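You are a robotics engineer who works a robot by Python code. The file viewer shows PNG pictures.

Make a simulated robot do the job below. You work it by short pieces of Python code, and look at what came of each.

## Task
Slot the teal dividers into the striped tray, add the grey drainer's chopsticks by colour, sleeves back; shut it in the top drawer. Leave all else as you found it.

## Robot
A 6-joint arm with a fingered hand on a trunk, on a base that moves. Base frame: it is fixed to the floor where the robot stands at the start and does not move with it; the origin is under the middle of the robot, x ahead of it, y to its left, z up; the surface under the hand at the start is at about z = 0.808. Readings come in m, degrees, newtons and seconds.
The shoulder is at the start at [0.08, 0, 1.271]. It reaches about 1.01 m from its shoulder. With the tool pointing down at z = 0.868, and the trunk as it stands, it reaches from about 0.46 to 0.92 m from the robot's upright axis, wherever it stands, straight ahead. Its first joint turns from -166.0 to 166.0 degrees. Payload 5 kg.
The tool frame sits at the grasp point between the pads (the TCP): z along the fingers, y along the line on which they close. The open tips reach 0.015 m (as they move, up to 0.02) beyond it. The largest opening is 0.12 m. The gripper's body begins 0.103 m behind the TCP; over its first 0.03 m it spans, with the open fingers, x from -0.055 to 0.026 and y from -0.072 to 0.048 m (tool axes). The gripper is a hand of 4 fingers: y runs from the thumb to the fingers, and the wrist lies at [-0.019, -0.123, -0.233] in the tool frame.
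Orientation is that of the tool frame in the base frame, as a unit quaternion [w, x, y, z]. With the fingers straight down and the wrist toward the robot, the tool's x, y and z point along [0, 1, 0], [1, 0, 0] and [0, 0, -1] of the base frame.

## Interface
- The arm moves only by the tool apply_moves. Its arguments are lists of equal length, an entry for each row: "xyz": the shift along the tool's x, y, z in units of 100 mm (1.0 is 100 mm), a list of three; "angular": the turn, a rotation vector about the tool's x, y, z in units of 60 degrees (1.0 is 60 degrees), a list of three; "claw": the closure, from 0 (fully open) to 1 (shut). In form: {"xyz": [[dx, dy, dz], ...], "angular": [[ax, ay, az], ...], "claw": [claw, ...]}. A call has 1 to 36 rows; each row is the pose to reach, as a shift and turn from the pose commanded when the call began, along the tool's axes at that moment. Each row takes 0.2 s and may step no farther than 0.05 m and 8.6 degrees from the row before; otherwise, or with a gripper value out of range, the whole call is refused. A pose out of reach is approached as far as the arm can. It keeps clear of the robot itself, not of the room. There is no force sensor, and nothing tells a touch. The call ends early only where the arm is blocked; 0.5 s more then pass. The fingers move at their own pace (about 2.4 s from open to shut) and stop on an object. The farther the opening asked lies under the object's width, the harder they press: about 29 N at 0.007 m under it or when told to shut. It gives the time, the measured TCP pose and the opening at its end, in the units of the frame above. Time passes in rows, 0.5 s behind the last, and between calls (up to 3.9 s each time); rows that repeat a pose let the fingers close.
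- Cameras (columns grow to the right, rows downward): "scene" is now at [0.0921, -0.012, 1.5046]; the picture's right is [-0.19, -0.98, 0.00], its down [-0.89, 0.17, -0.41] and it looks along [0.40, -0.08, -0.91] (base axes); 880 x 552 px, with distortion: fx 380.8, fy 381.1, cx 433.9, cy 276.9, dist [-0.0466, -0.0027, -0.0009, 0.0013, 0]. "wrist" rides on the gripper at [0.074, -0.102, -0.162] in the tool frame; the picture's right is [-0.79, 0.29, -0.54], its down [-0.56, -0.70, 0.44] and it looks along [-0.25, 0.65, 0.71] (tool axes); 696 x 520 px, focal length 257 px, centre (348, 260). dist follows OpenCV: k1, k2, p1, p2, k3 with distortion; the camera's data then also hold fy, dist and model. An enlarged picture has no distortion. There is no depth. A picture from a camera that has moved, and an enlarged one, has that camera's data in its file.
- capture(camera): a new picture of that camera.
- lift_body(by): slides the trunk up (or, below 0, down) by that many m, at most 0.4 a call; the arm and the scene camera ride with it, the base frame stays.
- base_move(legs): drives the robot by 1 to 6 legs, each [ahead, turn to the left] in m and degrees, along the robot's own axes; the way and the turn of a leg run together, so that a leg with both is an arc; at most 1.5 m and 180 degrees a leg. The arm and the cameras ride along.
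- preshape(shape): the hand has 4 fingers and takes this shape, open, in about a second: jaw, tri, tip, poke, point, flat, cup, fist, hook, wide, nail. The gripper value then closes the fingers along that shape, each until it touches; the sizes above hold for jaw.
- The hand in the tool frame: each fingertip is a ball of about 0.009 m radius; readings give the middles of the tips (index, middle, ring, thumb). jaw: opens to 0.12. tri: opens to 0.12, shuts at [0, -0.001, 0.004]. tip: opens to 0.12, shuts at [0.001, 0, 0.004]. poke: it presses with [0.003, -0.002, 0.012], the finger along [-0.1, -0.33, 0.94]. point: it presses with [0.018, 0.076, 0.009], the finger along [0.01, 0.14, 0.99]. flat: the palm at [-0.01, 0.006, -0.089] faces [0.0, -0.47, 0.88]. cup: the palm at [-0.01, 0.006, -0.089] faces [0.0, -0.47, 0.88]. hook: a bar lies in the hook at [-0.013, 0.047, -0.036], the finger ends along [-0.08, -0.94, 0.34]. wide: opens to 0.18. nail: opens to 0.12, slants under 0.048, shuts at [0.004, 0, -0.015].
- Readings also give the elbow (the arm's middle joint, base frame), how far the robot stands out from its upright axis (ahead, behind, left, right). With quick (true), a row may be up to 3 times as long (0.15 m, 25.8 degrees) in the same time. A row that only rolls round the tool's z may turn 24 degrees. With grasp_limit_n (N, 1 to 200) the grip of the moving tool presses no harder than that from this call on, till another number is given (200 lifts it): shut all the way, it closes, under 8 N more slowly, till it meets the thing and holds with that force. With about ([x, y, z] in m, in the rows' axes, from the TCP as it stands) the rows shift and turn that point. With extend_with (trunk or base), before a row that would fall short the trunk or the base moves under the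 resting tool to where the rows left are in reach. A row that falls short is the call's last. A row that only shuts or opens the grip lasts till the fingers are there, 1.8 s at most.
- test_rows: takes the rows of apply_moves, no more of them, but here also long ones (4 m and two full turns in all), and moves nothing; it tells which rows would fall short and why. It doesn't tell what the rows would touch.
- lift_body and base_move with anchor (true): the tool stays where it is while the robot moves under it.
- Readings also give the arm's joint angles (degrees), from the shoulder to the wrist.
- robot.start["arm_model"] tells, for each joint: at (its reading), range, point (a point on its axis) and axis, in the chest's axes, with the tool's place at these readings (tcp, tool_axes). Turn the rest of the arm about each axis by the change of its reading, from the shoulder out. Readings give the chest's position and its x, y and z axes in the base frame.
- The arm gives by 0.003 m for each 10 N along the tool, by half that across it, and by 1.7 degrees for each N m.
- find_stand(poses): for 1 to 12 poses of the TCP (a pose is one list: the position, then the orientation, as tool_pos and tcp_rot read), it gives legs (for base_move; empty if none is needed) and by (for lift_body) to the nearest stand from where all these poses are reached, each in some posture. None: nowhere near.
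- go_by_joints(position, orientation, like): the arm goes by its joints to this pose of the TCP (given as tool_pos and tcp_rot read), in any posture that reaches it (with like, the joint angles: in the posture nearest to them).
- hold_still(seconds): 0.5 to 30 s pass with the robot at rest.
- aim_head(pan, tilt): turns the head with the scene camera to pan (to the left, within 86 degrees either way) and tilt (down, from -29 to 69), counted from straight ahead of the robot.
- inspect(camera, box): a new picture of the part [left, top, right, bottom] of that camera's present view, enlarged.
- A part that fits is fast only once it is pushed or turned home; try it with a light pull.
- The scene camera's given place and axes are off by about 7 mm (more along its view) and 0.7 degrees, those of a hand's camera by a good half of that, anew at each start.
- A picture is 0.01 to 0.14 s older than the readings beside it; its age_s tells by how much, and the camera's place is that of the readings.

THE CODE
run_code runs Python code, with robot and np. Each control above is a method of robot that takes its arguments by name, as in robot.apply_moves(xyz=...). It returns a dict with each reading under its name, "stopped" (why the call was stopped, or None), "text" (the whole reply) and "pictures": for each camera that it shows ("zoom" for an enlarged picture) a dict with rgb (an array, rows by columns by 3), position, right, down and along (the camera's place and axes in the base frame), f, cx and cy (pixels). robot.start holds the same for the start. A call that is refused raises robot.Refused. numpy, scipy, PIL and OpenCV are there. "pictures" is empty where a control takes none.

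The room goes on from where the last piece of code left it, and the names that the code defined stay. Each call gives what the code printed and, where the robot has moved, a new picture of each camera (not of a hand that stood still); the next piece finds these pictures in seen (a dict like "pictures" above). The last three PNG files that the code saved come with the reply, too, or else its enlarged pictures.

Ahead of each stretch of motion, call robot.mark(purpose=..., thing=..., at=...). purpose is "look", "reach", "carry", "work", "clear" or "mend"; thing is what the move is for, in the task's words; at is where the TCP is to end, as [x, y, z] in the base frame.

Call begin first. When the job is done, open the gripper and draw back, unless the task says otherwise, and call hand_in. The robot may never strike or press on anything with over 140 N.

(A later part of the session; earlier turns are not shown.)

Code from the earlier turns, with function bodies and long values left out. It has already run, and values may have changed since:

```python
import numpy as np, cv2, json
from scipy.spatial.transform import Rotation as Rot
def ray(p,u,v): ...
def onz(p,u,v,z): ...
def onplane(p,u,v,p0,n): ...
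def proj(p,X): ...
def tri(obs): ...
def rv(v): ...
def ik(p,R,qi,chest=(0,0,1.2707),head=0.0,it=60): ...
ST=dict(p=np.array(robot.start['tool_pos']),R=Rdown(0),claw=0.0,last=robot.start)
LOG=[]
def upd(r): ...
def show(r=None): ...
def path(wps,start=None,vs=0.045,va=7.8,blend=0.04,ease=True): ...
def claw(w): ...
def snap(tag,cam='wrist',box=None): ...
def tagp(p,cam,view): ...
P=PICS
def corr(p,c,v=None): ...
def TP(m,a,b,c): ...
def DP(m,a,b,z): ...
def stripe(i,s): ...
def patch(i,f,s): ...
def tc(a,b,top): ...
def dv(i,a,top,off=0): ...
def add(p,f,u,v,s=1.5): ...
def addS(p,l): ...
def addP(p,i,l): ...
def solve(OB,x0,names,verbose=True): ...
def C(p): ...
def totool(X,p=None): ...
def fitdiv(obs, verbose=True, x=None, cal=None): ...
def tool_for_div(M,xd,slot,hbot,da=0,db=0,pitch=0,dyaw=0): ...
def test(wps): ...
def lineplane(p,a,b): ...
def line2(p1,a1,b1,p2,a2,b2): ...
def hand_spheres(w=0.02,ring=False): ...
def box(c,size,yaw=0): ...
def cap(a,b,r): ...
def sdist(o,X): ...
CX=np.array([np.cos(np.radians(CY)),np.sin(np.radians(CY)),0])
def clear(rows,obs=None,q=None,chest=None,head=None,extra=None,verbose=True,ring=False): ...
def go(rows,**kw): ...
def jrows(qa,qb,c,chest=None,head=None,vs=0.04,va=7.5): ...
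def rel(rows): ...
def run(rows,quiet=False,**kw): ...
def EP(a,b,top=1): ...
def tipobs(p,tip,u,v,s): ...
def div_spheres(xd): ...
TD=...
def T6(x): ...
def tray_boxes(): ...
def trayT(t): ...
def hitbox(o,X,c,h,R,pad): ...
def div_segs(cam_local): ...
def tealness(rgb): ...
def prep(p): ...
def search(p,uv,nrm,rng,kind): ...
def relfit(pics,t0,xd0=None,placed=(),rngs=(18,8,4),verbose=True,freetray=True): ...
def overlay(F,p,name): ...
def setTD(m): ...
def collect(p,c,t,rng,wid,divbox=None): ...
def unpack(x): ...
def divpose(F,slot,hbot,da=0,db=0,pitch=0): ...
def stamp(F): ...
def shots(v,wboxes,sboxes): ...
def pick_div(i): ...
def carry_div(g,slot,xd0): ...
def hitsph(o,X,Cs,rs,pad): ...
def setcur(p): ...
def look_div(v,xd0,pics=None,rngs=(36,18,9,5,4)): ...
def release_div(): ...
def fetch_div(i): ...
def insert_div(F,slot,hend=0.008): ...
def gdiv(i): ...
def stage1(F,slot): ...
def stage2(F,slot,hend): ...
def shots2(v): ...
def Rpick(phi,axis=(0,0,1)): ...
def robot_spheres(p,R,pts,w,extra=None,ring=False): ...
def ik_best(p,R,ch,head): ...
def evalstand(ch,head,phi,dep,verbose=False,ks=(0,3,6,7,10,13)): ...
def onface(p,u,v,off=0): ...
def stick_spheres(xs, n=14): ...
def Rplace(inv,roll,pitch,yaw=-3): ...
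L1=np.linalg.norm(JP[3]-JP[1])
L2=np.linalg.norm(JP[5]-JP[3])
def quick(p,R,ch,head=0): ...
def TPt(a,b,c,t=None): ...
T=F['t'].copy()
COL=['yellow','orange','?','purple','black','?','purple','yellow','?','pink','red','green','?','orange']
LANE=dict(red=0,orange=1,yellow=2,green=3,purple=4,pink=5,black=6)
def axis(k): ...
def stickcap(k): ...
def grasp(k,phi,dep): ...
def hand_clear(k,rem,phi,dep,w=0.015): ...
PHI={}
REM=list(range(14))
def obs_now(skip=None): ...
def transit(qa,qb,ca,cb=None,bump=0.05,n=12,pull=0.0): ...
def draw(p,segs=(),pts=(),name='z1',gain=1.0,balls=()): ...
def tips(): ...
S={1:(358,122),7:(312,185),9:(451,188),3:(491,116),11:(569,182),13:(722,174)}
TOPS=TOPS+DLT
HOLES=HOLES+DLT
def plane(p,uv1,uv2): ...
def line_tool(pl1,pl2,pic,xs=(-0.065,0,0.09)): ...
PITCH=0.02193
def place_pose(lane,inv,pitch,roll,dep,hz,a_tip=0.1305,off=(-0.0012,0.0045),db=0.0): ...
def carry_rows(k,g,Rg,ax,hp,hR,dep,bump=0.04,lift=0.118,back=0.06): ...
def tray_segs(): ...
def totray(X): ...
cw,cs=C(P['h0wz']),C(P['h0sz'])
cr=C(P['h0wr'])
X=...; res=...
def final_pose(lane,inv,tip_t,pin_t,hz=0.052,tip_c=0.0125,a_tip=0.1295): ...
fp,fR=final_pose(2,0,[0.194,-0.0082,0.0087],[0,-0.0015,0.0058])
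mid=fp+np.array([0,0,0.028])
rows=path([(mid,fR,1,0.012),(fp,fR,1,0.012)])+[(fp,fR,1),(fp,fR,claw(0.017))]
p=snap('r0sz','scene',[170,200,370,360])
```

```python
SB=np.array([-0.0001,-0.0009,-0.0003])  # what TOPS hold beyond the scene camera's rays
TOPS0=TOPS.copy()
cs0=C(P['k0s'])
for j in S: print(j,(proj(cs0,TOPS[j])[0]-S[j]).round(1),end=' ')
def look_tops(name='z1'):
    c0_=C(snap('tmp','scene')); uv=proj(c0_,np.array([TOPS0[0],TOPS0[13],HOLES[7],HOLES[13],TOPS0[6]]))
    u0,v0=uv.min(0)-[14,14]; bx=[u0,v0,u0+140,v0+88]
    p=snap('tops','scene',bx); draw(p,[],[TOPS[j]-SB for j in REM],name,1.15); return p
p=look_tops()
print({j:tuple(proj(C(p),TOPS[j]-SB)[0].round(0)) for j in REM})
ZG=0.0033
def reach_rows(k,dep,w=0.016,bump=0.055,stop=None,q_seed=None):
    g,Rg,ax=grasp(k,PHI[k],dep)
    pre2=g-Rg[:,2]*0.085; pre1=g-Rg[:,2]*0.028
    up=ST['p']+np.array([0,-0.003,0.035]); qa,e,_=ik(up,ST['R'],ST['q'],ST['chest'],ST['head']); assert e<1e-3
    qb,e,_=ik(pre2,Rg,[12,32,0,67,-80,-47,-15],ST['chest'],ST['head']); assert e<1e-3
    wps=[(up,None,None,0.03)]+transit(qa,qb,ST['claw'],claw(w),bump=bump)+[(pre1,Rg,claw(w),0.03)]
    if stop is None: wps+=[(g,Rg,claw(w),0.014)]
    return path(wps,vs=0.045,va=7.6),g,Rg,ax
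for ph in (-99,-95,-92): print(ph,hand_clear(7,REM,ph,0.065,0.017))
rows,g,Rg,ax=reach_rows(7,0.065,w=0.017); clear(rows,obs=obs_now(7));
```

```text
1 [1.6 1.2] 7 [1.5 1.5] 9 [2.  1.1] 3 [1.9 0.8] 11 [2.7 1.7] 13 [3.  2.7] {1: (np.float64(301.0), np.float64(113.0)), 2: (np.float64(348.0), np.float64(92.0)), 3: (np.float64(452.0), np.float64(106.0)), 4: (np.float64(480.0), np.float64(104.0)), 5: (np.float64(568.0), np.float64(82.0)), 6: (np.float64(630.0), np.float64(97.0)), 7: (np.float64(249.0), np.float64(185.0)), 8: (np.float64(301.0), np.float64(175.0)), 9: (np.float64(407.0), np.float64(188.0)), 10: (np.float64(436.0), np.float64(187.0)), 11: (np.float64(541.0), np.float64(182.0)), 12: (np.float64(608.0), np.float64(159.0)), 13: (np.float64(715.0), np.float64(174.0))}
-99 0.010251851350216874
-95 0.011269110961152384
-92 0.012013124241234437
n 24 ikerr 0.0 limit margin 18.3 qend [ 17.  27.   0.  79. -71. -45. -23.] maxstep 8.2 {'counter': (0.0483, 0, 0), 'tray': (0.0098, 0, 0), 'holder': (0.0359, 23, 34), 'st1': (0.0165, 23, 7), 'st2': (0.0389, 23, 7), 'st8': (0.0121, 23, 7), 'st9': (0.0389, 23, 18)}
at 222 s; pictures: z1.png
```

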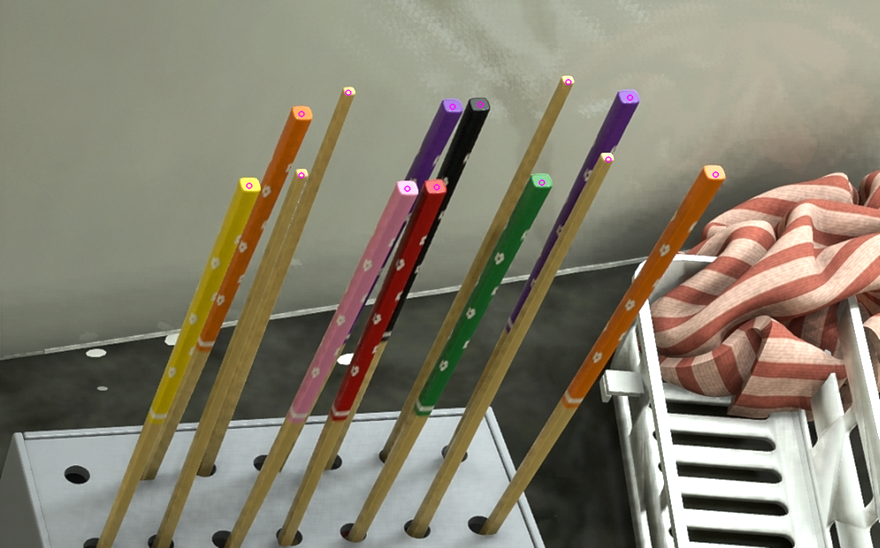

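```python
NAME={k:COL[k] for k in range(14)}
def pick(k,dep=0.065,w=0.017,f=4,**kw):
    global g,Rg,ax
    rows,g,Rg,ax=reach_rows(k,dep,w=w,**kw)
    e,b,qs=clear(rows,obs=obs_now(k)); assert e<1e-3 and min(v[0] for v in b.values())>0.001,b
    robot.mark(purpose='reach',thing=(NAME[k] if NAME[k]!='?' else 'upside-down')+' chopstick in the grey drainer',at=[float(x) for x in g])
    r=run(rows+[(g,Rg,claw(w)),(g,Rg,1.0)],grasp_limit_n=f); print(r['fingertips'])
    look_grip()
def look_grip():
    c0_=C(snap('tmp','scene')); u,v=proj(c0_,ST['mp'])[0]
    p=snap('gs','scene',[u-45,v-42,u+55,v+38]); 
    sg=[(ST['mp']+ST['mR']@[-0.075,-0.0013,0.0043]-SB,ST['mp']+ST['mR']@[-0.04,-0.0013,0.0043]-SB),(ST['mp']+ST['mR']@[0.04,-0.0013,0.0043]-SB,ST['mp']+ST['mR']@[0.09,-0.0013,0.0043]-SB)]
    draw(p,sg,[],'z1',1.3)
    p=snap('gw','wrist',[230,245,400,375]); draw(p,[(ST['mp']+ST['mR']@[0.0,-0.0013,0.0043],ST['mp']+ST['mR']@[0.09,-0.0013,0.0043])],[],'z2',1.5)
pick(7)
```

```text
n 24 ikerr 0.0 limit margin 18.3 qend [ 17.  27.   0.  79. -71. -45. -23.] maxstep 8.2 {'counter': (0.0483, 0, 0), 'tray': (0.0098, 0, 0), 'holder': (0.0359, 23, 34), 'st1': (0.0165, 23, 7), 'st2': (0.0389, 23, 7), 'st8': (0.0121, 23, 7), 'st9': (0.0389, 23, 18)}
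t 227.7 pos [0.7589, -0.6439, 1.0096] dpos mm [-0.7  0.7 -0. ] drot [-0.1  -0.18  0.2 ] w 0.0014 q [16.4, 26.6, 0.0, 79.5, -71.1, -45.0, -22.5] chest [0.0727, -0.2031, 1.3265] stop None
[[0.0111, 0.0102, 0.0049], [-0.0104, 0.0107, 0.0044], [-0.0326, -0.0079, -0.0684], [0.0003, -0.0111, 0.0043]]
at 228 s; pictures: scene, wrist, z1.png, z2.png
```

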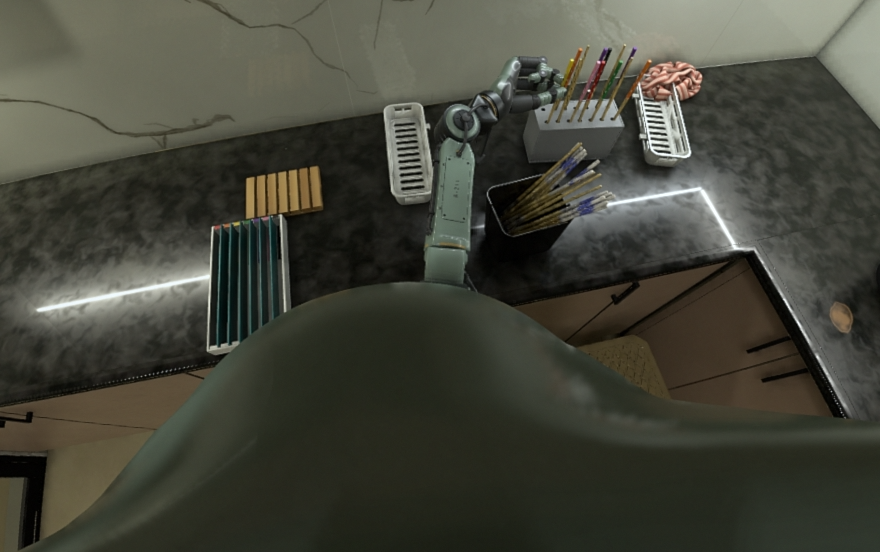

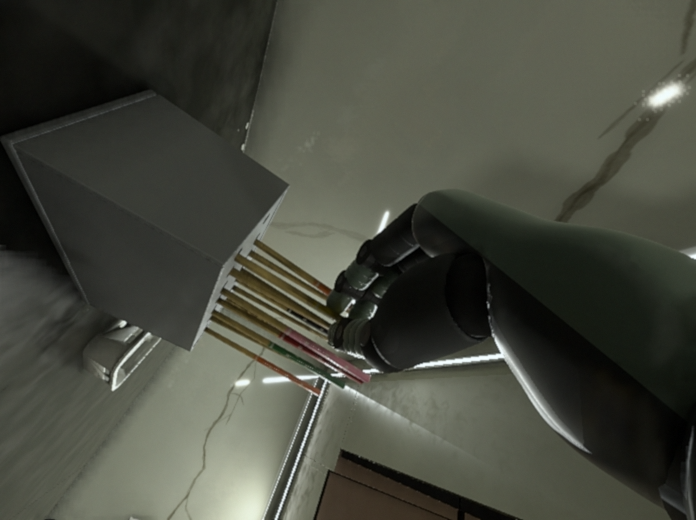

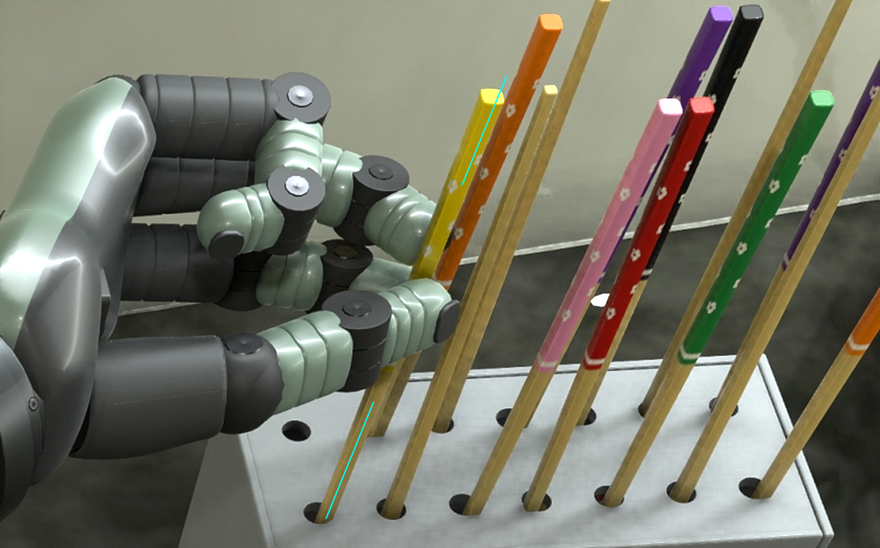

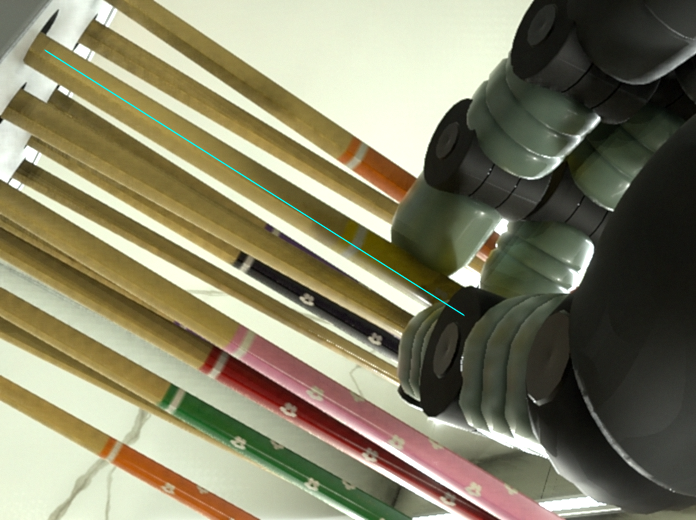

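```python
def carry(k,dep=0.065,bump=0.09,lift=0.118,back=0.06,hov=0.040):
    lane=LANE[NAME[k]]
    hp,hR=place_pose(lane,0,10.5,0,dep,0.053+hov); fp,fR=place_pose(lane,0,10.5,0,dep,0.053)
    rows=carry_rows(k,g,Rg,ax,hp,hR,dep,bump=bump,lift=lift,back=back)
    e,b,qs=clear(rows[:5],obs=obs_now(k),verbose=False); assert e<1e-3 and min(v[0] for v in b.values())>0.001,b
    e,b,qs=clear(rows[5:],obs=obs_now(k),extra=stick_spheres(-dep)); assert e<1e-3 and min(v[0] for v in b.values())>0.007,b
    robot.mark(purpose='carry',thing='%s chopstick to the %s lane of the tray'%(NAME[k],NAME[k]),at=[float(x) for x in fp])
    r=run(rows); print(r['fingertips']); REM.remove(k)
    look_hover(0.26-dep)
def look_hover(L=0.195):
    tipw=ST['mp']+ST['mR']@[L,-0.0012,0.0045]
    u,v=proj(C(snap('tmp')),tipw)[0]; u=max(u,80)
    p=snap('hw','wrist',[u-80,v-55,u+80,v+65]);draw(p,tray_segs(),[tipw],'z1',1.5)
    u,v=proj(C(snap('tmp','scene')),tipw)[0]
    p=snap('hs','scene',[u-80,v-100,u+100,v+25]);draw(p,[],[tipw],'z2',1.5)
    p=snap('hr','wrist',[280,270,380,345]);draw(p,[],[ST['mp']+ST['mR']@[L-0.166,-0.0012,0.0045]],'z3',1.8)
    print('pred',proj(C(P['hw']),tipw).round(0),proj(C(P['hs']),tipw).round(0),proj(C(P['hr']),ST['mp']+ST['mR']@[L-0.166,-0.0012,0.0045]).round(0))
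carry(7)
```

```text
n 23 ikerr 0.0 limit margin 13.6 qend [-25.  24.   0. 103.  30. -99. -57.] maxstep 6.0 {'tray': (0.0135, 22, 49), 'drainer': (0.017, 0, 49), 'st8': (0.0483, 0, 42)}
t 233.6 pos [0.6396, 0.0997, 0.9048] dpos mm [-1.7  1.6 -1.5] drot [-0.    0.17  0.22] w 0.0021 q [-25.4, 23.8, 0.0, 102.2, 29.6, -99.0, -57.0] chest [0.0726, -0.2029, 1.3265] stop None
[[0.0111, 0.0102, 0.0049], [-0.0104, 0.0107, 0.0044], [-0.033, -0.0069, -0.0738], [0.0004, -0.0106, 0.0037]]
pred [[334. 239.]] [[406. 437.]] [[224. 232.]]
at 234 s; pictures: scene, wrist, z1.png, z2.png, z3.png
```

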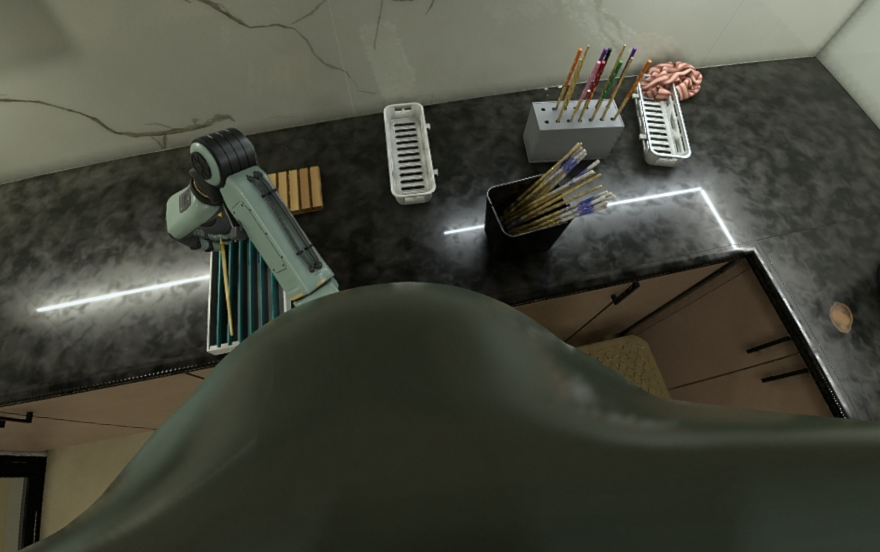

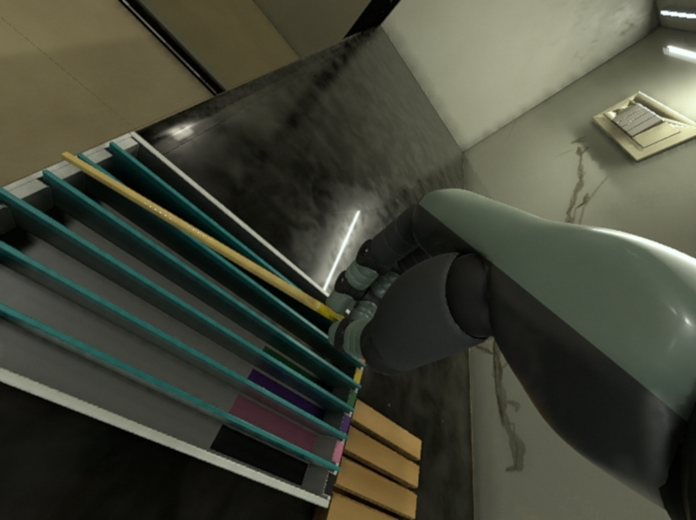

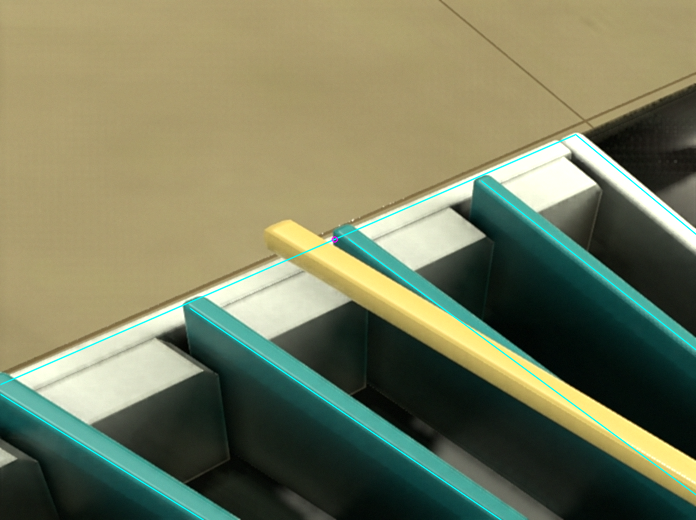

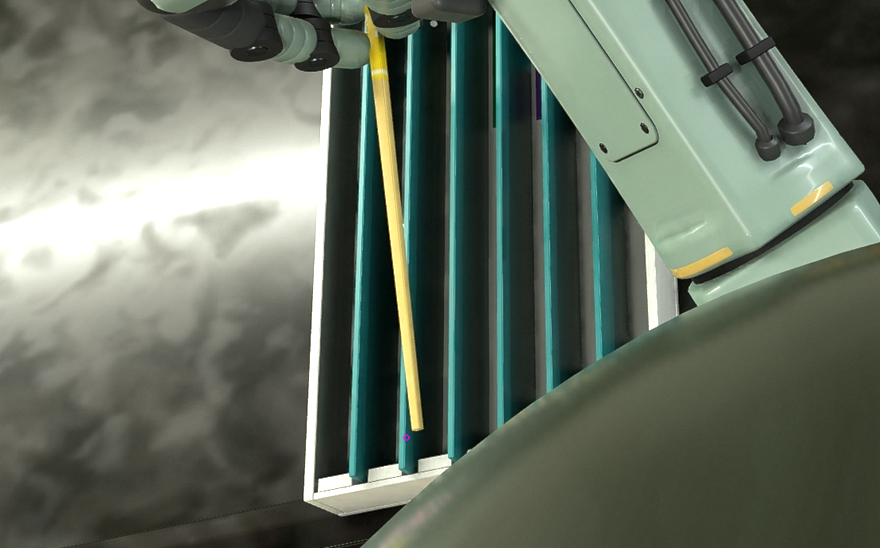

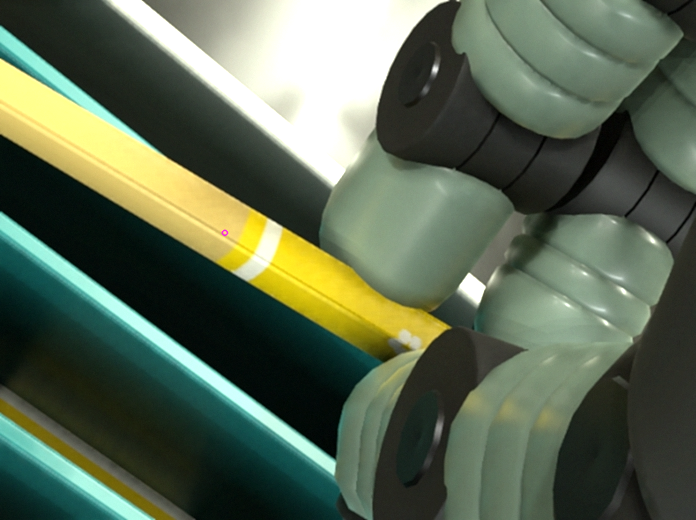

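```python
def Cc(p):
    """calibrated wrist camera placed by the commanded (noise-free) pose"""
    c=dict(C(p))
    if p['cam']!='wrist': return c
    A=p['cR']@p['tR'].T
    c['position']=p['cp']+A@(np.array(c['position'])-p['tp'])
    for k_ in ('right','down','along'): c[k_]=A@np.array(c[k_])
    return c
def ctool(X): return ST['R'].T@(np.array(X)-ST['p'])
def meas(w_,s_=None,ring=None,L=0.1945,blocks=()):
    cw=Cc(P['hw']); out=None
    if s_ is not None:
        X,res=tri([(cw,*w_),(C(P['hs']),*s_)]); out=ctool(X); print('tri tip tray',(totray(X)*1e3).round(1),'tool',(out*1e3).round(1),'res',round(res[0]*1e3,1))
    X=onplane(cw,*w_,ST['p']+ST['R'][:,0]*L,ST['R'][:,0]); print('wrist tip tray',(totray(X)*1e3).round(1),'tool',(ctool(X)*1e3).round(1))
    if out is None: out=ctool(X)
    if ring is not None:
        y=-0.001+(out[1]+0.001)*0.14
        X=onplane(Cc(P['hr']),*ring,ST['p']+ST['R'][:,1]*y,ST['R'][:,1]); print('sleeve edge',(ctool(X)*1e3).round(1))
    for uv in blocks: print('block floor corner',(totray(onz(cw,*uv,TD['z0']+0.0039))*1e3).round(1))
    return out
tip=meas((270,236),(418,430),(233,236),blocks=[(367,384),(230,458)])
cw=Cc(P['h0wz']); print([ (totray(onz(cw,*uv,TD['z0']+0.0039))*1e3).round(1) for uv in ((273,326),(134,401))])
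```

```text
tri tip tray [-132.    15.3   61. ] tool [195.8  -7.9   0.7] res 0.1
wrist tip tray [-131.    14.2   63. ] tool [194.5  -8.9  -1. ]
sleeve edge [28.4 -2.   2.9]
block floor corner [-134.7   32.     3.9]
block floor corner [-134.6    9.5    3.9]
[array([-134. ,   32.7,    3.9]), array([-133.7,   10.3,    3.9])]
at 234 s; pictures: none, as the robot has not moved
```

```python
def place(k,tip,pin,inv=0,hz=0.0535,tip_c=0.0135,a_tip=0.130,w=0.017):
    fp,fR=final_pose(LANE[NAME[k]],inv,tip,pin,hz=hz,tip_c=tip_c,a_tip=a_tip)
    low=min(totray(fp+fR@np.array(f))[2]-0.009 for f in ST['last']['fingertips'])
    if low<0.0417:
        hz+=0.0417-low; fp,fR=final_pose(LANE[NAME[k]],inv,tip,pin,hz=hz,tip_c=tip_c,a_tip=a_tip)
    print('hz',round(hz,4),(totray(fp)*1e3).round(1),np.degrees(Rot.from_matrix(fR@ST['R'].T).as_rotvec()).round(1))
    mid=fp+np.array([0,0,0.031])
    rows=path([(mid,fR,1,0.012),(fp,fR,1,0.013)])+[(fp,fR,claw(w))]
    rows.insert(-1,(fp,fR,1))
    r=go(rows,obs=obs_now())
    p=snap('rw');draw(p,[],[],'z1',1.8)
    return r
r=place(7,[0.1952,-0.0082,0.0003],[0,-0.0006,0.0034]); look_tops('z2');
```

```text
hz 0.0545 [60.3 22.5 57.8] [ 0.4 -2.5 -2.2]
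n 8 ikerr 0.0 limit margin 16.9 qend [-26.  19.   0. 102.  27. -91. -59.] maxstep 2.2 {'counter': (0.04, 6, 0), 'tray': (0.0015, 6, 0)}
t 236.5 pos [0.6407, 0.0986, 0.865] dpos mm [-0.5  1.1 -1.7] drot [0.04 0.17 0.02] w 0.0184 q [-25.9, 19.3, 0.0, 101.6, 27.4, -91.2, -58.9] chest [0.0727, -0.2029, 1.3265] stop None
at 237 s; pictures: scene, wrist, z1.png, z2.png
```

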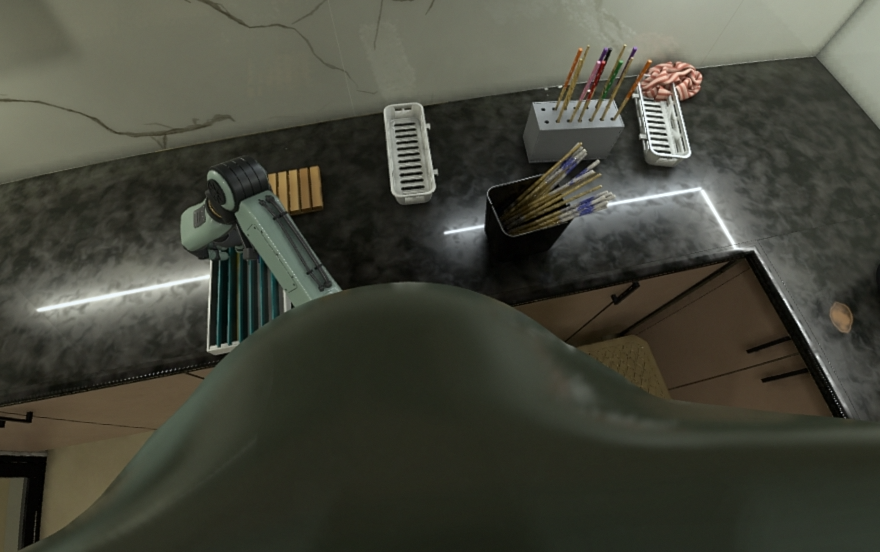

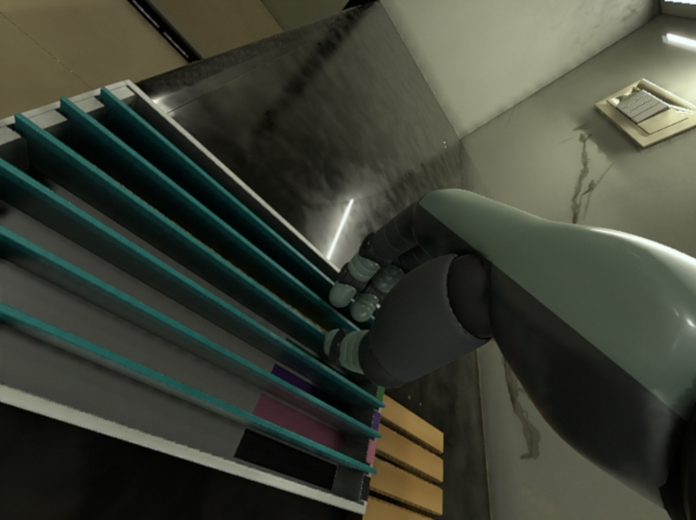

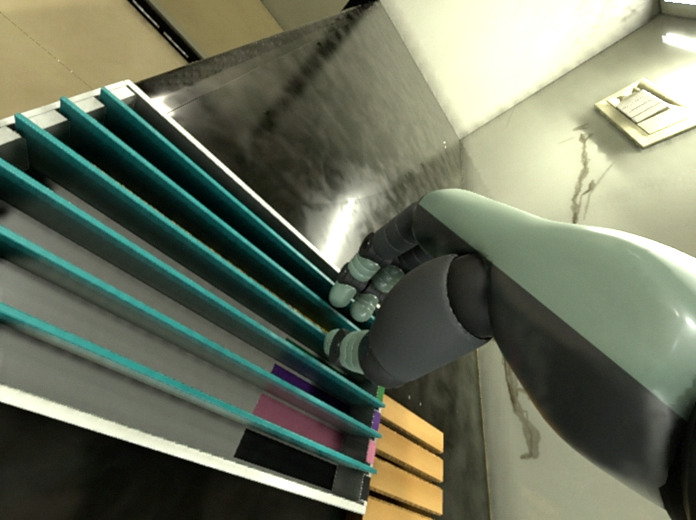

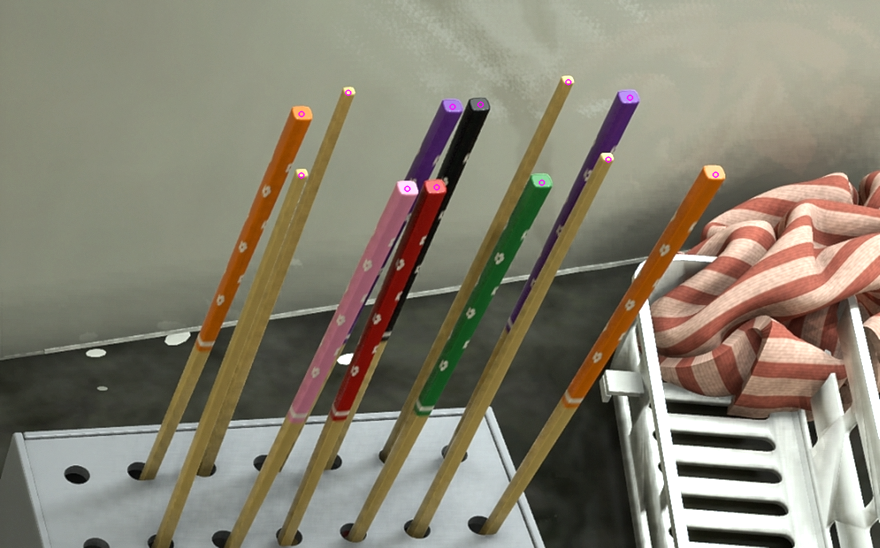

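```python
ch=ST['chest'].copy()
for lane in (0,3,6):
  for roll in (15,25,35):
    row=[]
    for z in (1.3265,1.38,1.42,1.46,1.50,1.54,1.56):
        c_=ch.copy(); c_[2]=z
        a1=quick(*place_pose(lane,1,11,roll,0.075,0.056),c_,ST['head']); a2=quick(*place_pose(lane,1,11,roll,0.075,0.10),c_,ST['head'])
        row.append('%.2f/%3.0f/%3.0f'%(a1[0],a1[1],a2[1]))
    print(lane,roll,row)
for k in (8,1,2,9,5,12,6,13):
    row=[]
    for z in (1.3265,1.38,1.42,1.46,1.50,1.54):
        c_=ch.copy(); c_[2]=z; g_,R_,_=grasp(k,PHI[k],0.07); row.append('%.3f/%3.0f'%quick(g_,R_,c_,ST['head']))
    print(k,row)
print(L1+L2)
```

```text
0 15 ['0.61/139/145', '0.63/132/138', '0.65/126/132', '0.67/119/126', '0.69/112/120', '0.71/104/113', '0.73/100/109']
0 25 ['0.58/137/143', '0.60/129/135', '0.62/123/129', '0.64/117/123', '0.66/110/117', '0.68/103/111', '0.70/ 99/107']
0 35 ['0.55/132/139', '0.57/125/131', '0.59/119/125', '0.61/112/119', '0.64/106/113', '0.66/ 99/106', '0.67/ 95/103']
3 15 ['0.57/143/149', '0.59/135/142', '0.61/129/136', '0.63/123/130', '0.65/117/124', '0.68/110/117', '0.69/106/114']
3 25 ['0.54/140/147', '0.56/132/139', '0.58/126/133', '0.60/120/127', '0.63/113/121', '0.65/107/114', '0.66/103/111']
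3 35 ['0.52/136/143', '0.54/128/135', '0.56/122/129', '0.58/116/123', '0.60/109/116', '0.63/102/110', '0.64/ 99/106']
6 15 ['0.53/145/151', '0.55/137/143', '0.57/131/138', '0.60/125/132', '0.62/119/126', '0.64/112/119', '0.66/109/116']
6 25 ['0.51/143/149', '0.53/134/141', '0.55/128/135', '0.57/122/129', '0.60/115/123', '0.62/109/116', '0.63/105/113']
6 35 ['0.49/139/146', '0.51/131/138', '0.53/124/131', '0.55/118/125', '0.58/111/118', '0.60/105/112', '0.62/101/109']
8 ['0.604/ 29', '0.633/ 25', '0.656/ 24', '0.681/ 24', '0.707/ 27', '0.734/ 33']
1 ['0.653/ 37', '0.679/ 35', '0.701/ 35', '0.724/ 37', '0.748/ 43', '0.774/999']
2 ['0.676/ 39', '0.702/ 39', '0.723/ 39', '0.745/ 43', '0.769/999', '0.795/999']
9 ['0.648/ 44', '0.674/ 42', '0.696/ 42', '0.719/ 43', '0.744/ 47', '0.769/999']
5 ['0.722/ 42', '0.746/ 44', '0.766/999', '0.787/999', '0.810/999', '0.834/999']
12 ['0.663/ 32', '0.689/ 30', '0.711/ 31', '0.733/ 34', '0.758/999', '0.783/999']
6 ['0.705/ 30', '0.731/ 32', '0.752/999', '0.775/999', '0.799/999', '0.824/999']
13 ['0.667/ 29', '0.693/ 27', '0.714/ 28', '0.737/ 32', '0.761/999', '0.786/999']
0.7510629911065617
at 237 s; pictures: none, as the robot has not moved
```

```python
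ZG=0.0036
for ph in (-99,-93,-87,-82):
    print(ph,round(hand_clear(8,REM,ph,0.085,0.015),4))
pick(8,dep=0.085,w=0.0145)
```

```text
-99 0.002
-93 0.0027
-87 0.0037
-82 0.0047
n 24 ikerr 0.0 limit margin 20.2 qend [ 23.  22.   0.  83. -59. -28. -34.] maxstep 8.0 {'counter': (0.0481, 0, 0), 'tray': (0.0096, 0, 0), 'holder': (-0.007, 19, 34), 'drainer': (0.0473, 23, 4), 'hs0': (0.0241, 23, 34), 'hs1': (0.0323, 23, 34), 'hs2': (0.0493, 23, 34), 'st1': (0.0049, 23, 7), 'st2': (0.0242, 23, 0), 'st3': (0.0474, 23, 0), 'st9': (0.0144, 23, 18), 'st10': (0.0306, 23, 18)}
Traceback (most recent call last):
  File "code114", line 4, in <module>
    pick(8,dep=0.085,w=0.0145)
    ~~~~^^^^^^^^^^^^^^^^^^^^^^
  File "code109", line 5, in pick
    e,b,qs=clear(rows,obs=obs_now(k)); assert e<1e-3 and min(v[0] for v in b.values())>0.001,b
                                              ^^^^^^^^^^^^^^^^^^^^^^^^^^^^^^^^^^^^^^^^^^^^^^
AssertionError: {'counter': (0.0481, 0, 0), 'wall': (0.1609, 13, 11), 'tray': (0.0096, 0, 0), 'stand': (0.066, 4, 0), 'basket': (0.053, 17, 34), 'holder': (-0.007, 19, 34), 'drainer': (0.0473, 23, 4), 'basket2': (0.2133, 23, 0), 'hs0': (0.0241, 23, 34), 'hs1': (0.0323, 23, 34), 'hs2': (0.0493, 23, 34), 'hs3': (0.0649, 23, 34), 'hs4': (0.0748, 23, 34), 'hs5': (0.091, 23, 34), 'hs6': (0.0976, 23, 34), 'st1': (0.0049, 23, 7), 'st2': (0.0242, 23, 0), 'st3': (0.0474, 23, 0), 'st4': (0.0632, 23, 7), 'st5': (0.0954, 23, 7), 'st6': (0.1141, 23, 7), 'st9': (0.0144, 23, 18), 'st10': (0.0306, 23, 18), 'st11': (0.0614, 23, 18), 'st12': (0.0887, 23, 18), 'st13': (0.1169, 23, 18)}
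at 237 s; pictures: none, as the robot has not moved
```

```python
def survey(k,phis,deps,w=0.0145):
    for dep in deps:
        for ph in phis:
            old=PHI[k]; PHI[k]=ph
            try:
                rows,_,_,_=reach_rows(k,dep,w=w); e,b,qs=clear(rows[3:],obs=obs_now(k),verbose=False)
                print(k,ph,dep,'hc',round(hand_clear(k,REM,ph,dep,w),4),round(e,4),{n:(v[0],v[2]) for n,v in b.items() if v[0]<0.02})
            except AssertionError: print(k,ph,dep,'ik')
            PHI[k]=old
survey(8,(-99,-95,-91,-87),(0.07,0.08))
survey(1,(-103,-99,-95,-90),(0.065,),0.016)
```

```text
8 -99 0.07 hc 0.0018 0.0 {'st1': (0.0024, 8), 'st9': (0.0179, 18)}
8 -95 0.07 hc 0.0023 0.0 {'st1': (0.0035, 7), 'st9': (0.0169, 18)}
8 -91 0.07 hc 0.0028 0.0 {'holder': (0.0078, 34), 'st1': (0.004, 7), 'st9': (0.0158, 18)}
8 -87 0.07 hc 0.0036 0.0 {'holder': (-0.0069, 34), 'st1': (0.0045, 7), 'st9': (0.0147, 18)}
8 -99 0.08 hc 0.0021 0.0 {'st1': (0.0024, 8), 'st9': (0.0177, 18)}
8 -95 0.08 hc 0.0025 0.0 {'st1': (0.0038, 7), 'st9': (0.0167, 18)}
8 -91 0.08 hc 0.0031 0.0 {'holder': (0.0077, 34), 'st1': (0.0043, 7), 'st9': (0.0156, 18)}
8 -87 0.08 hc 0.0037 0.0 {'holder': (-0.007, 34), 'st1': (0.0048, 7), 'st9': (0.0145, 18)}
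1 -103 0.065 hc -0.0038 0.0 {'st2': (0.0086, 7), 'st8': (-0.0001, 19)}
1 -99 0.065 hc -0.0054 0.0 {'st2': (0.0098, 7), 'st8': (-0.0017, 19)}
1 -95 0.065 hc -0.0068 0.0 {'st2': (0.0109, 7), 'st8': (-0.0032, 19), 'st9': (0.0199, 18)}
1 -90 0.065 hc -0.008 0.0 {'st2': (0.0122, 7), 'st8': (-0.0046, 19), 'st9': (0.0191, 18)}
at 237 s; pictures: none, as the robot has not moved
```

```python
PHI[8]=-94
pick(8,dep=0.085,w=0.0145)
```

```text
n 24 ikerr 0.0 limit margin 19.9 qend [ 20.  25.   0.  78. -71. -36. -23.] maxstep 8.7 {'counter': (0.0482, 0, 0), 'tray': (0.0097, 0, 0), 'basket': (0.0382, 18, 34), 'holder': (0.0179, 23, 34), 'drainer': (0.0473, 23, 4), 'hs0': (0.0486, 23, 34), 'st1': (0.0041, 23, 7), 'st2': (0.0225, 23, 0), 'st3': (0.0454, 23, 0), 'st9': (0.0163, 23, 18), 'st10': (0.0325, 23, 18)}
t 243.2 pos [0.7568, -0.6644, 0.9886] dpos mm [-1.2  0.8 -0.8] drot [-0.    0.07  0.22] w 0.003 q [20.0, 24.5, 0.0, 78.5, -70.5, -35.8, -23.4] chest [0.0727, -0.2031, 1.3265] stop None
[[0.0113, 0.0087, 0.0049], [-0.012, 0.0092, 0.0034], [-0.0329, -0.0085, -0.0709], [0.0, -0.0108, 0.0028]]
at 243 s; pictures: scene, wrist, z1.png, z2.png
```

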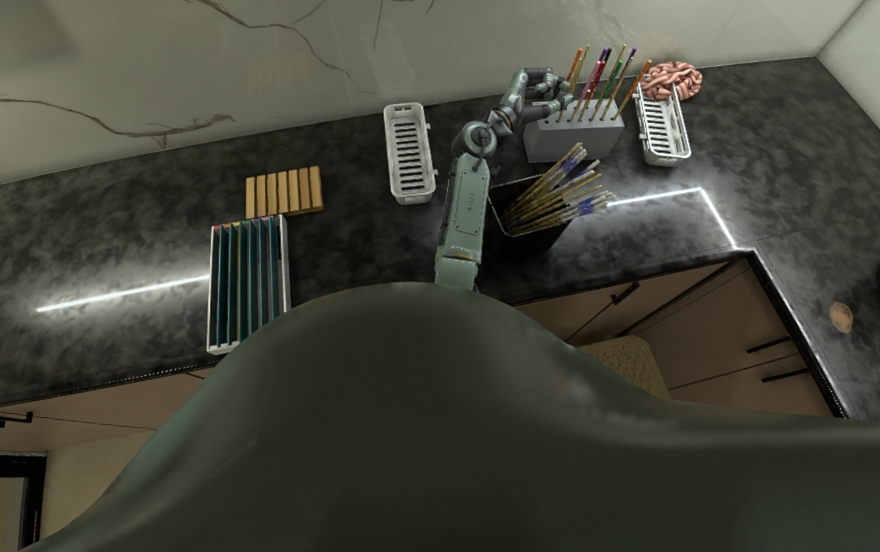

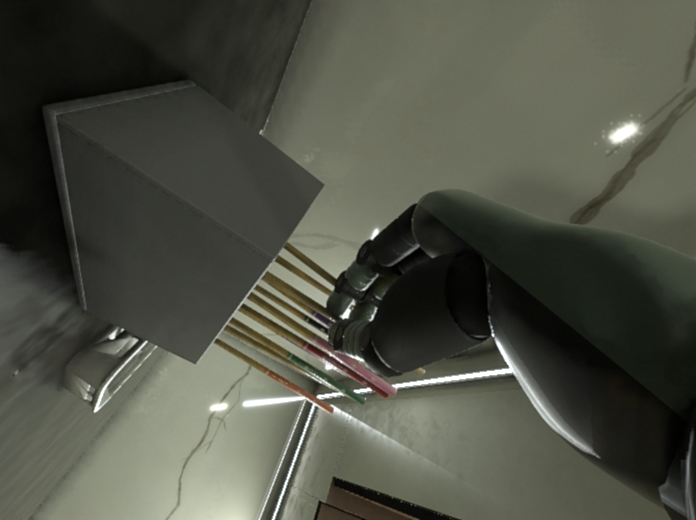

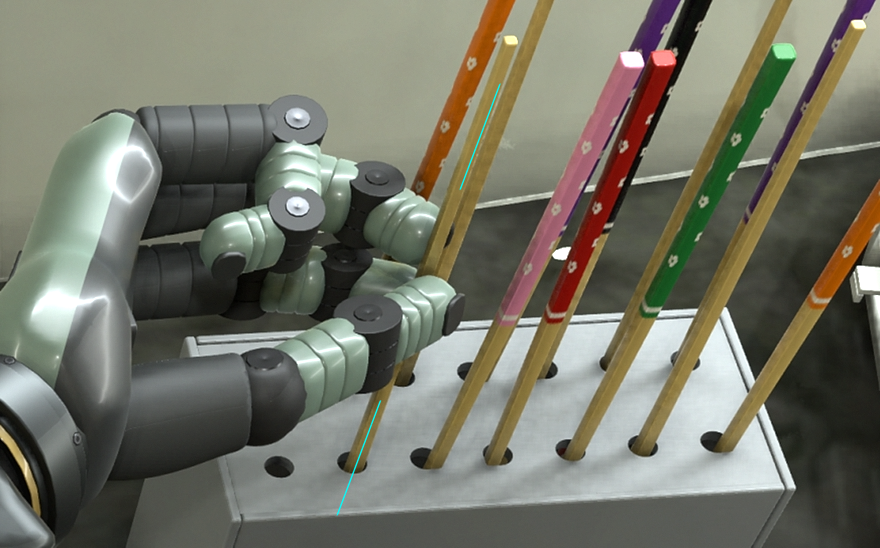

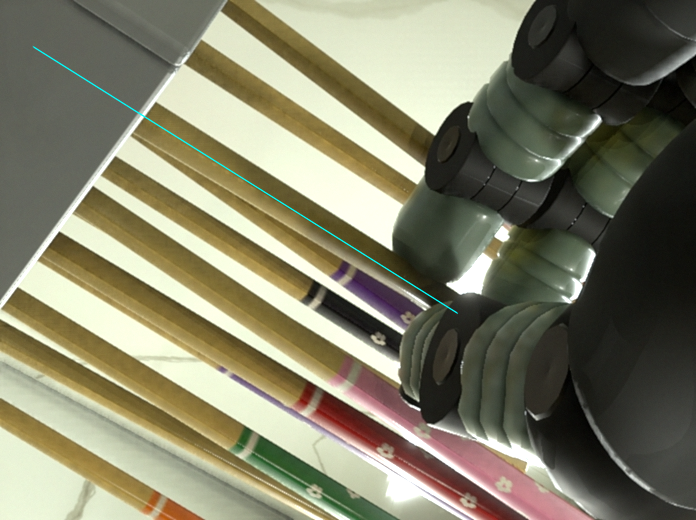

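```python
def vclear(k):
    H=hand_spheres(0.003); m=[]
    for dz in np.arange(0,0.13,0.015):
        X=(ST['R']@H[:,:3].T).T+ST['p']+[0,0,dz]; m.append(min([(sdist(stickcap(j),X)-H[:,3]).min() for j in REM if j!=k]+[1]))
    return np.round(m,4)
print(vclear(8))
def trunk(by,anchor=False):
    z0=ST['chest'][2]
    r=robot.lift_body(by=float(by),anchor=True) if anchor else robot.lift_body(by=float(by))
    upd(r); LOG.append({k:v for k,v in r.items() if k!='pictures'})
    if not anchor: ST['p']=ST['p']+np.array([0,0,ST['chest'][2]-z0])
    show(r); return r
assert vclear(8).min()>0.001
robot.mark(purpose='carry',thing='upside-down chopstick out of the drainer, to its lane',at=[float(x) for x in TPt(-0.04,0,0.06)])
r=trunk(0.228); print(r['trunk travel left (down, up)'])
u,v=proj(C(snap('tmp','scene')),ST['mp'])[0]
p=snap('ls','scene',[u-90,max(0,v-50),u+110,max(0,v-50)+150]); draw(p,[],[],'z1',1.3)
```

```text
[0.0082 0.0081 0.0081 0.0081 0.0079 0.0076 0.0079 0.0096 0.0185]
t 246.4 pos [0.7584, -0.6651, 1.2175] dpos mm [0.4 0.1 2.6] drot [-0.    0.07  0.22] w 0.003 q [20.0, 24.6, 0.0, 78.6, -70.3, -35.9, -23.7] chest [0.0723, -0.2047, 1.552] stop None
[-0.834, 0.006]
at 246 s; pictures: scene, wrist, z1.png
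```

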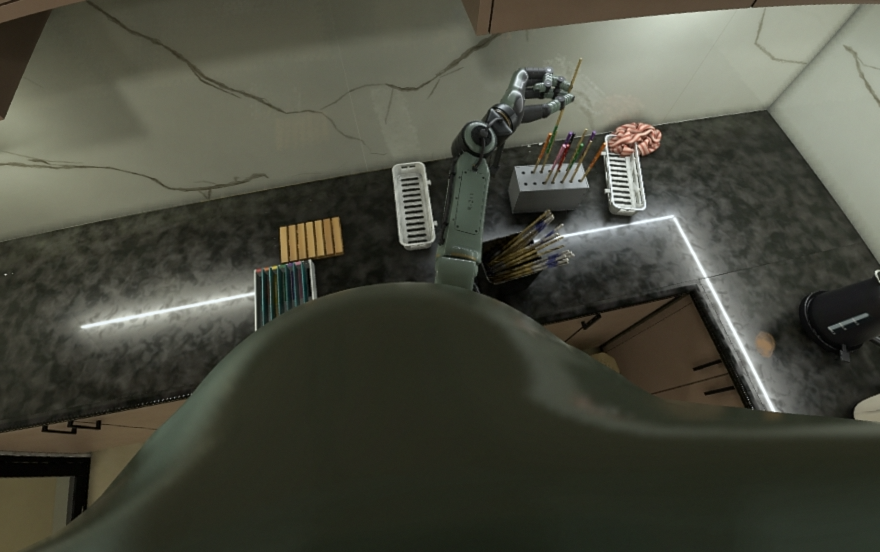

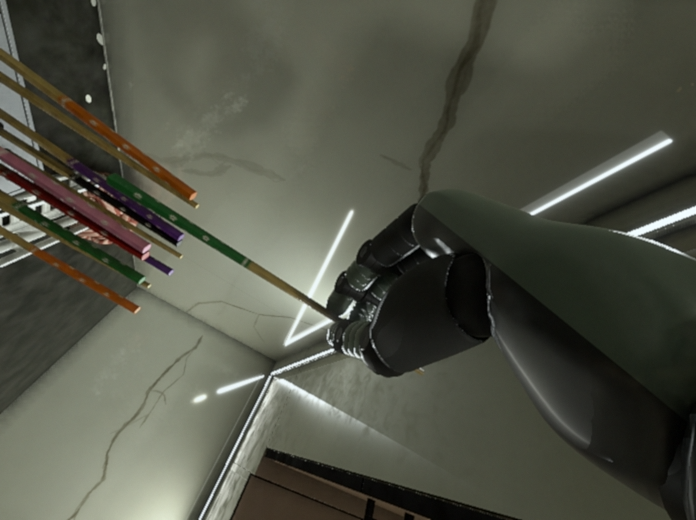

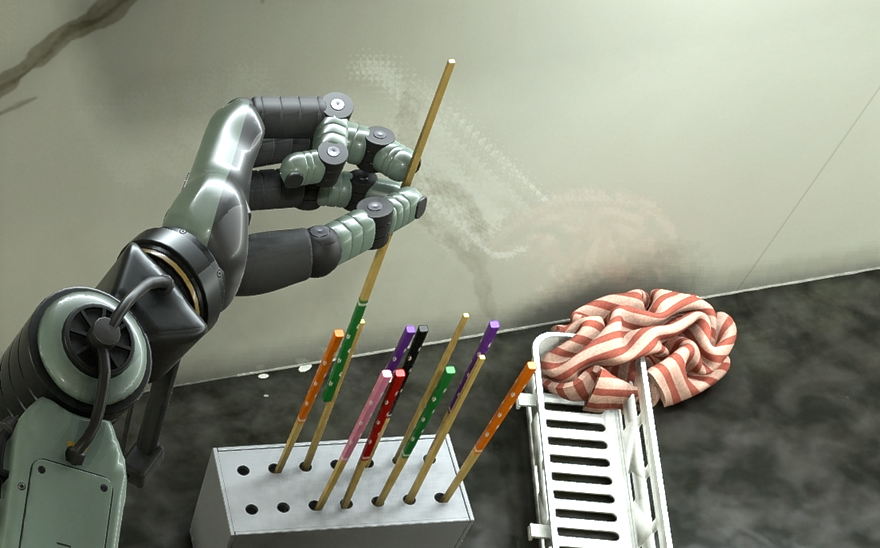

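```python
NAME[8]='green'
p=snap('hi_s','scene'); q_=snap('cab','scene',[430,0,560,80]); draw(q_,[],[],'z1',1.6)
c_=C(p)
for uv in ((476,36),(490,33),(600,23),(750,12),(52,25),(5,120)):
    o,d=ray(c_,*uv); print(uv,'at wall',onplane(c_,*uv,[1.03,0,0],CX).round(3),'x=.7',onplane(c_,*uv,[0.70,0,0],CX).round(3))
def carry_inv_rows(k,dep,roll=25,hov=0.037,bump=0.03,pitch=12.5):
    lane=LANE[NAME[k]]
    hp,hR=place_pose(lane,1,pitch,roll,dep,0.058+hov)
    p2=ST['p']-ST['R'][:,2]*0.04
    qa,e,_=ik(p2,ST['R'],ST['q'],ST['chest'],ST['head'])
    hp2=hp+np.array([0,0,0.012])
    qb,e2,_=ik(hp2,hR,[-45,40,0,75,-20,-100,120],ST['chest'],ST['head']); print(qa.round(),qb.round(),e,e2)
    wps=[(p2,ST['R'],1,0.03)]+transit(qa,qb,1,1,bump=bump)+[(hp,hR,1,0.02)]
    return path(wps,va=7.2,vs=0.042)
rows=carry_inv_rows(8,0.085)
e,b,qs=clear(rows,obs=obs_now(8),extra=stick_spheres(-0.085))
for (p_,R_,c_),q__ in zip(rows,qs): print(p_.round(3),(p_+R_@[0.175,0,0.0045]).round(3),(p_+R_@[-0.085,0,0.0045]).round(3),q__.round())
```

```text
(476, 36) at wall [ 1.004 -0.541  1.212] x=.7 [ 0.68  -0.418  1.434]
(490, 33) at wall [ 1.003 -0.575  1.215] x=.7 [ 0.679 -0.439  1.436]
(600, 23) at wall [ 0.989 -0.86   1.209] x=.7 [ 0.671 -0.613  1.432]
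(750, 12) at wall [ 0.968 -1.305  1.204] x=.7 [ 0.658 -0.886  1.429]
(52, 25) at wall [1.045 0.313 1.38 ] x=.7 [0.705 0.105 1.537]
(5, 120) at wall [1.057 0.579 1.206] x=.7 [0.713 0.268 1.43 ]
[ 16.  23.   0.  81. -72. -40. -23.] [ -38.   20.    0.   76.   -2. -113.  126.] 6.797391420659956e-06 5.825634928927618e-07
n 27 ikerr 0.0 limit margin 3.4 qend [ -38.   20.    0.   73.   -2. -111.  126.] maxstep 8.0 {'tray': (0.0126, 26, 49), 'stand': (0.0434, 26, 49), 'st1': (0.0279, 0, 47), 'st2': (0.047, 0, 49), 'st9': (0.0323, 0, 49), 'st10': (0.0439, 0, 47)}
[ 0.759 -0.657  1.215] [ 0.757 -0.661  1.04 ] [ 0.759 -0.662  1.3  ] [ 19.  24.   0.  79. -71. -37. -23.]
[ 0.761 -0.637  1.213] [ 0.761 -0.638  1.038] [ 0.76  -0.643  1.298] [ 17.  23.   0.  80. -71. -39. -22.]
[ 0.766 -0.612  1.204] [ 0.773 -0.603  1.029] [ 0.762 -0.623  1.288] [ 15.  23.   0.  81. -70. -42. -20.]
[ 0.772 -0.591  1.189] [ 0.791 -0.565  1.017] [ 0.763 -0.61   1.272] [ 13.  23.   0.  82. -67. -45. -16.]
[ 0.779 -0.569  1.174] [ 0.809 -0.525  1.007] [ 0.763 -0.596  1.253] [ 11.  23.   0.  82. -65. -48. -11.]
[ 0.784 -0.545  1.158] [ 0.826 -0.484  0.999] [ 0.764 -0.58   1.232] [  9.  23.   0.  82. -62. -51.  -6.]
[ 0.79  -0.519  1.142] [ 0.841 -0.442  0.993] [ 0.764 -0.562  1.211] [  7.  23.   0.  82. -59. -54.  -1.]
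[ 0.794 -0.491  1.126] [ 0.855 -0.4    0.99 ] [ 0.764 -0.54   1.189] [  5.  23.   0.  83. -56. -57.   4.]
[ 0.797 -0.461  1.111] [ 0.867 -0.358  0.988] [ 0.762 -0.516  1.166] [  3.  23.   0.  83. -54. -60.  10.]
[ 0.798 -0.43   1.095] [ 0.878 -0.316  0.989] [ 0.76  -0.49   1.142] [  1.  23.   0.  83. -51. -63.  15.]
[ 0.799 -0.397  1.08 ] [ 0.886 -0.276  0.99 ] [ 0.756 -0.46   1.119] [ -1.  22.   0.  83. -49. -66.  21.]
[ 0.797 -0.363  1.066] [ 0.893 -0.236  0.992] [ 0.751 -0.428  1.095] [ -4.  22.   0.  83. -46. -70.  27.]
[ 0.794 -0.327  1.051] [ 0.898 -0.198  0.995] [ 0.743 -0.392  1.072] [ -6.  22.   0.  83. -43. -73.  33.]
[ 0.788 -0.29   1.037] [ 0.9   -0.162  0.997] [ 0.733 -0.355  1.05 ] [ -8.  22.   0.  83. -40. -76.  40.]
[ 0.78  -0.253  1.023] [ 0.9   -0.128  0.998] [ 0.721 -0.315  1.029] [-11.  22.   0.  83. -38. -80.  47.]
[ 0.769 -0.215  1.01 ] [ 0.898 -0.097  0.997] [ 0.706 -0.273  1.01 ] [-13.  22.   0.  83. -35. -83.  54.]
[ 0.756 -0.178  0.998] [ 0.892 -0.069  0.994] [ 0.689 -0.231  0.993] [-16.  22.   0.  82. -32. -87.  61.]
[ 0.74  -0.141  0.986] [ 0.885 -0.043  0.989] [ 0.669 -0.188  0.978] [-18.  22.   0.  82. -28. -90.  68.]
[ 0.721 -0.106  0.975] [ 0.873 -0.02   0.98 ] [ 0.647 -0.146  0.965] [-21.  21.   0.  81. -25. -93.  75.]
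[ 0.7   -0.072  0.964] [0.859 0.001 0.969] [ 0.622 -0.105  0.955] [-23.  21.   0.  81. -22. -97.  83.]
[ 0.676 -0.039  0.954] [0.841 0.019 0.956] [ 0.595 -0.065  0.947] [ -26.   21.    0.   80.  -19. -100.   90.]
[ 0.649 -0.009  0.945] [0.819 0.035 0.94 ] [ 0.566 -0.027  0.941] [ -29.   21.    0.   79.  -15. -103.   98.]
[0.62  0.02  0.936] [0.792 0.049 0.922] [0.536 0.008 0.937] [ -31.   21.    0.   78.  -12. -106.  106.]
[0.588 0.045 0.929] [0.76  0.059 0.903] [0.503 0.041 0.935] [ -34.   21.    0.   77.   -8. -109.  114.]
[0.558 0.065 0.92 ] [0.729 0.067 0.885] [0.474 0.067 0.932] [ -37.   20.    0.   76.   -4. -111.  121.]
[0.542 0.075 0.912] [0.712 0.07  0.871] [0.459 0.081 0.926] [ -38.   20.    0.   74.   -2. -112.  125.]
[0.54  0.077 0.907] [0.71  0.071 0.866] [0.457 0.082 0.922] [ -38.   20.    0.   73.   -2. -111.  126.]
at 246 s; pictures: z1.png
```

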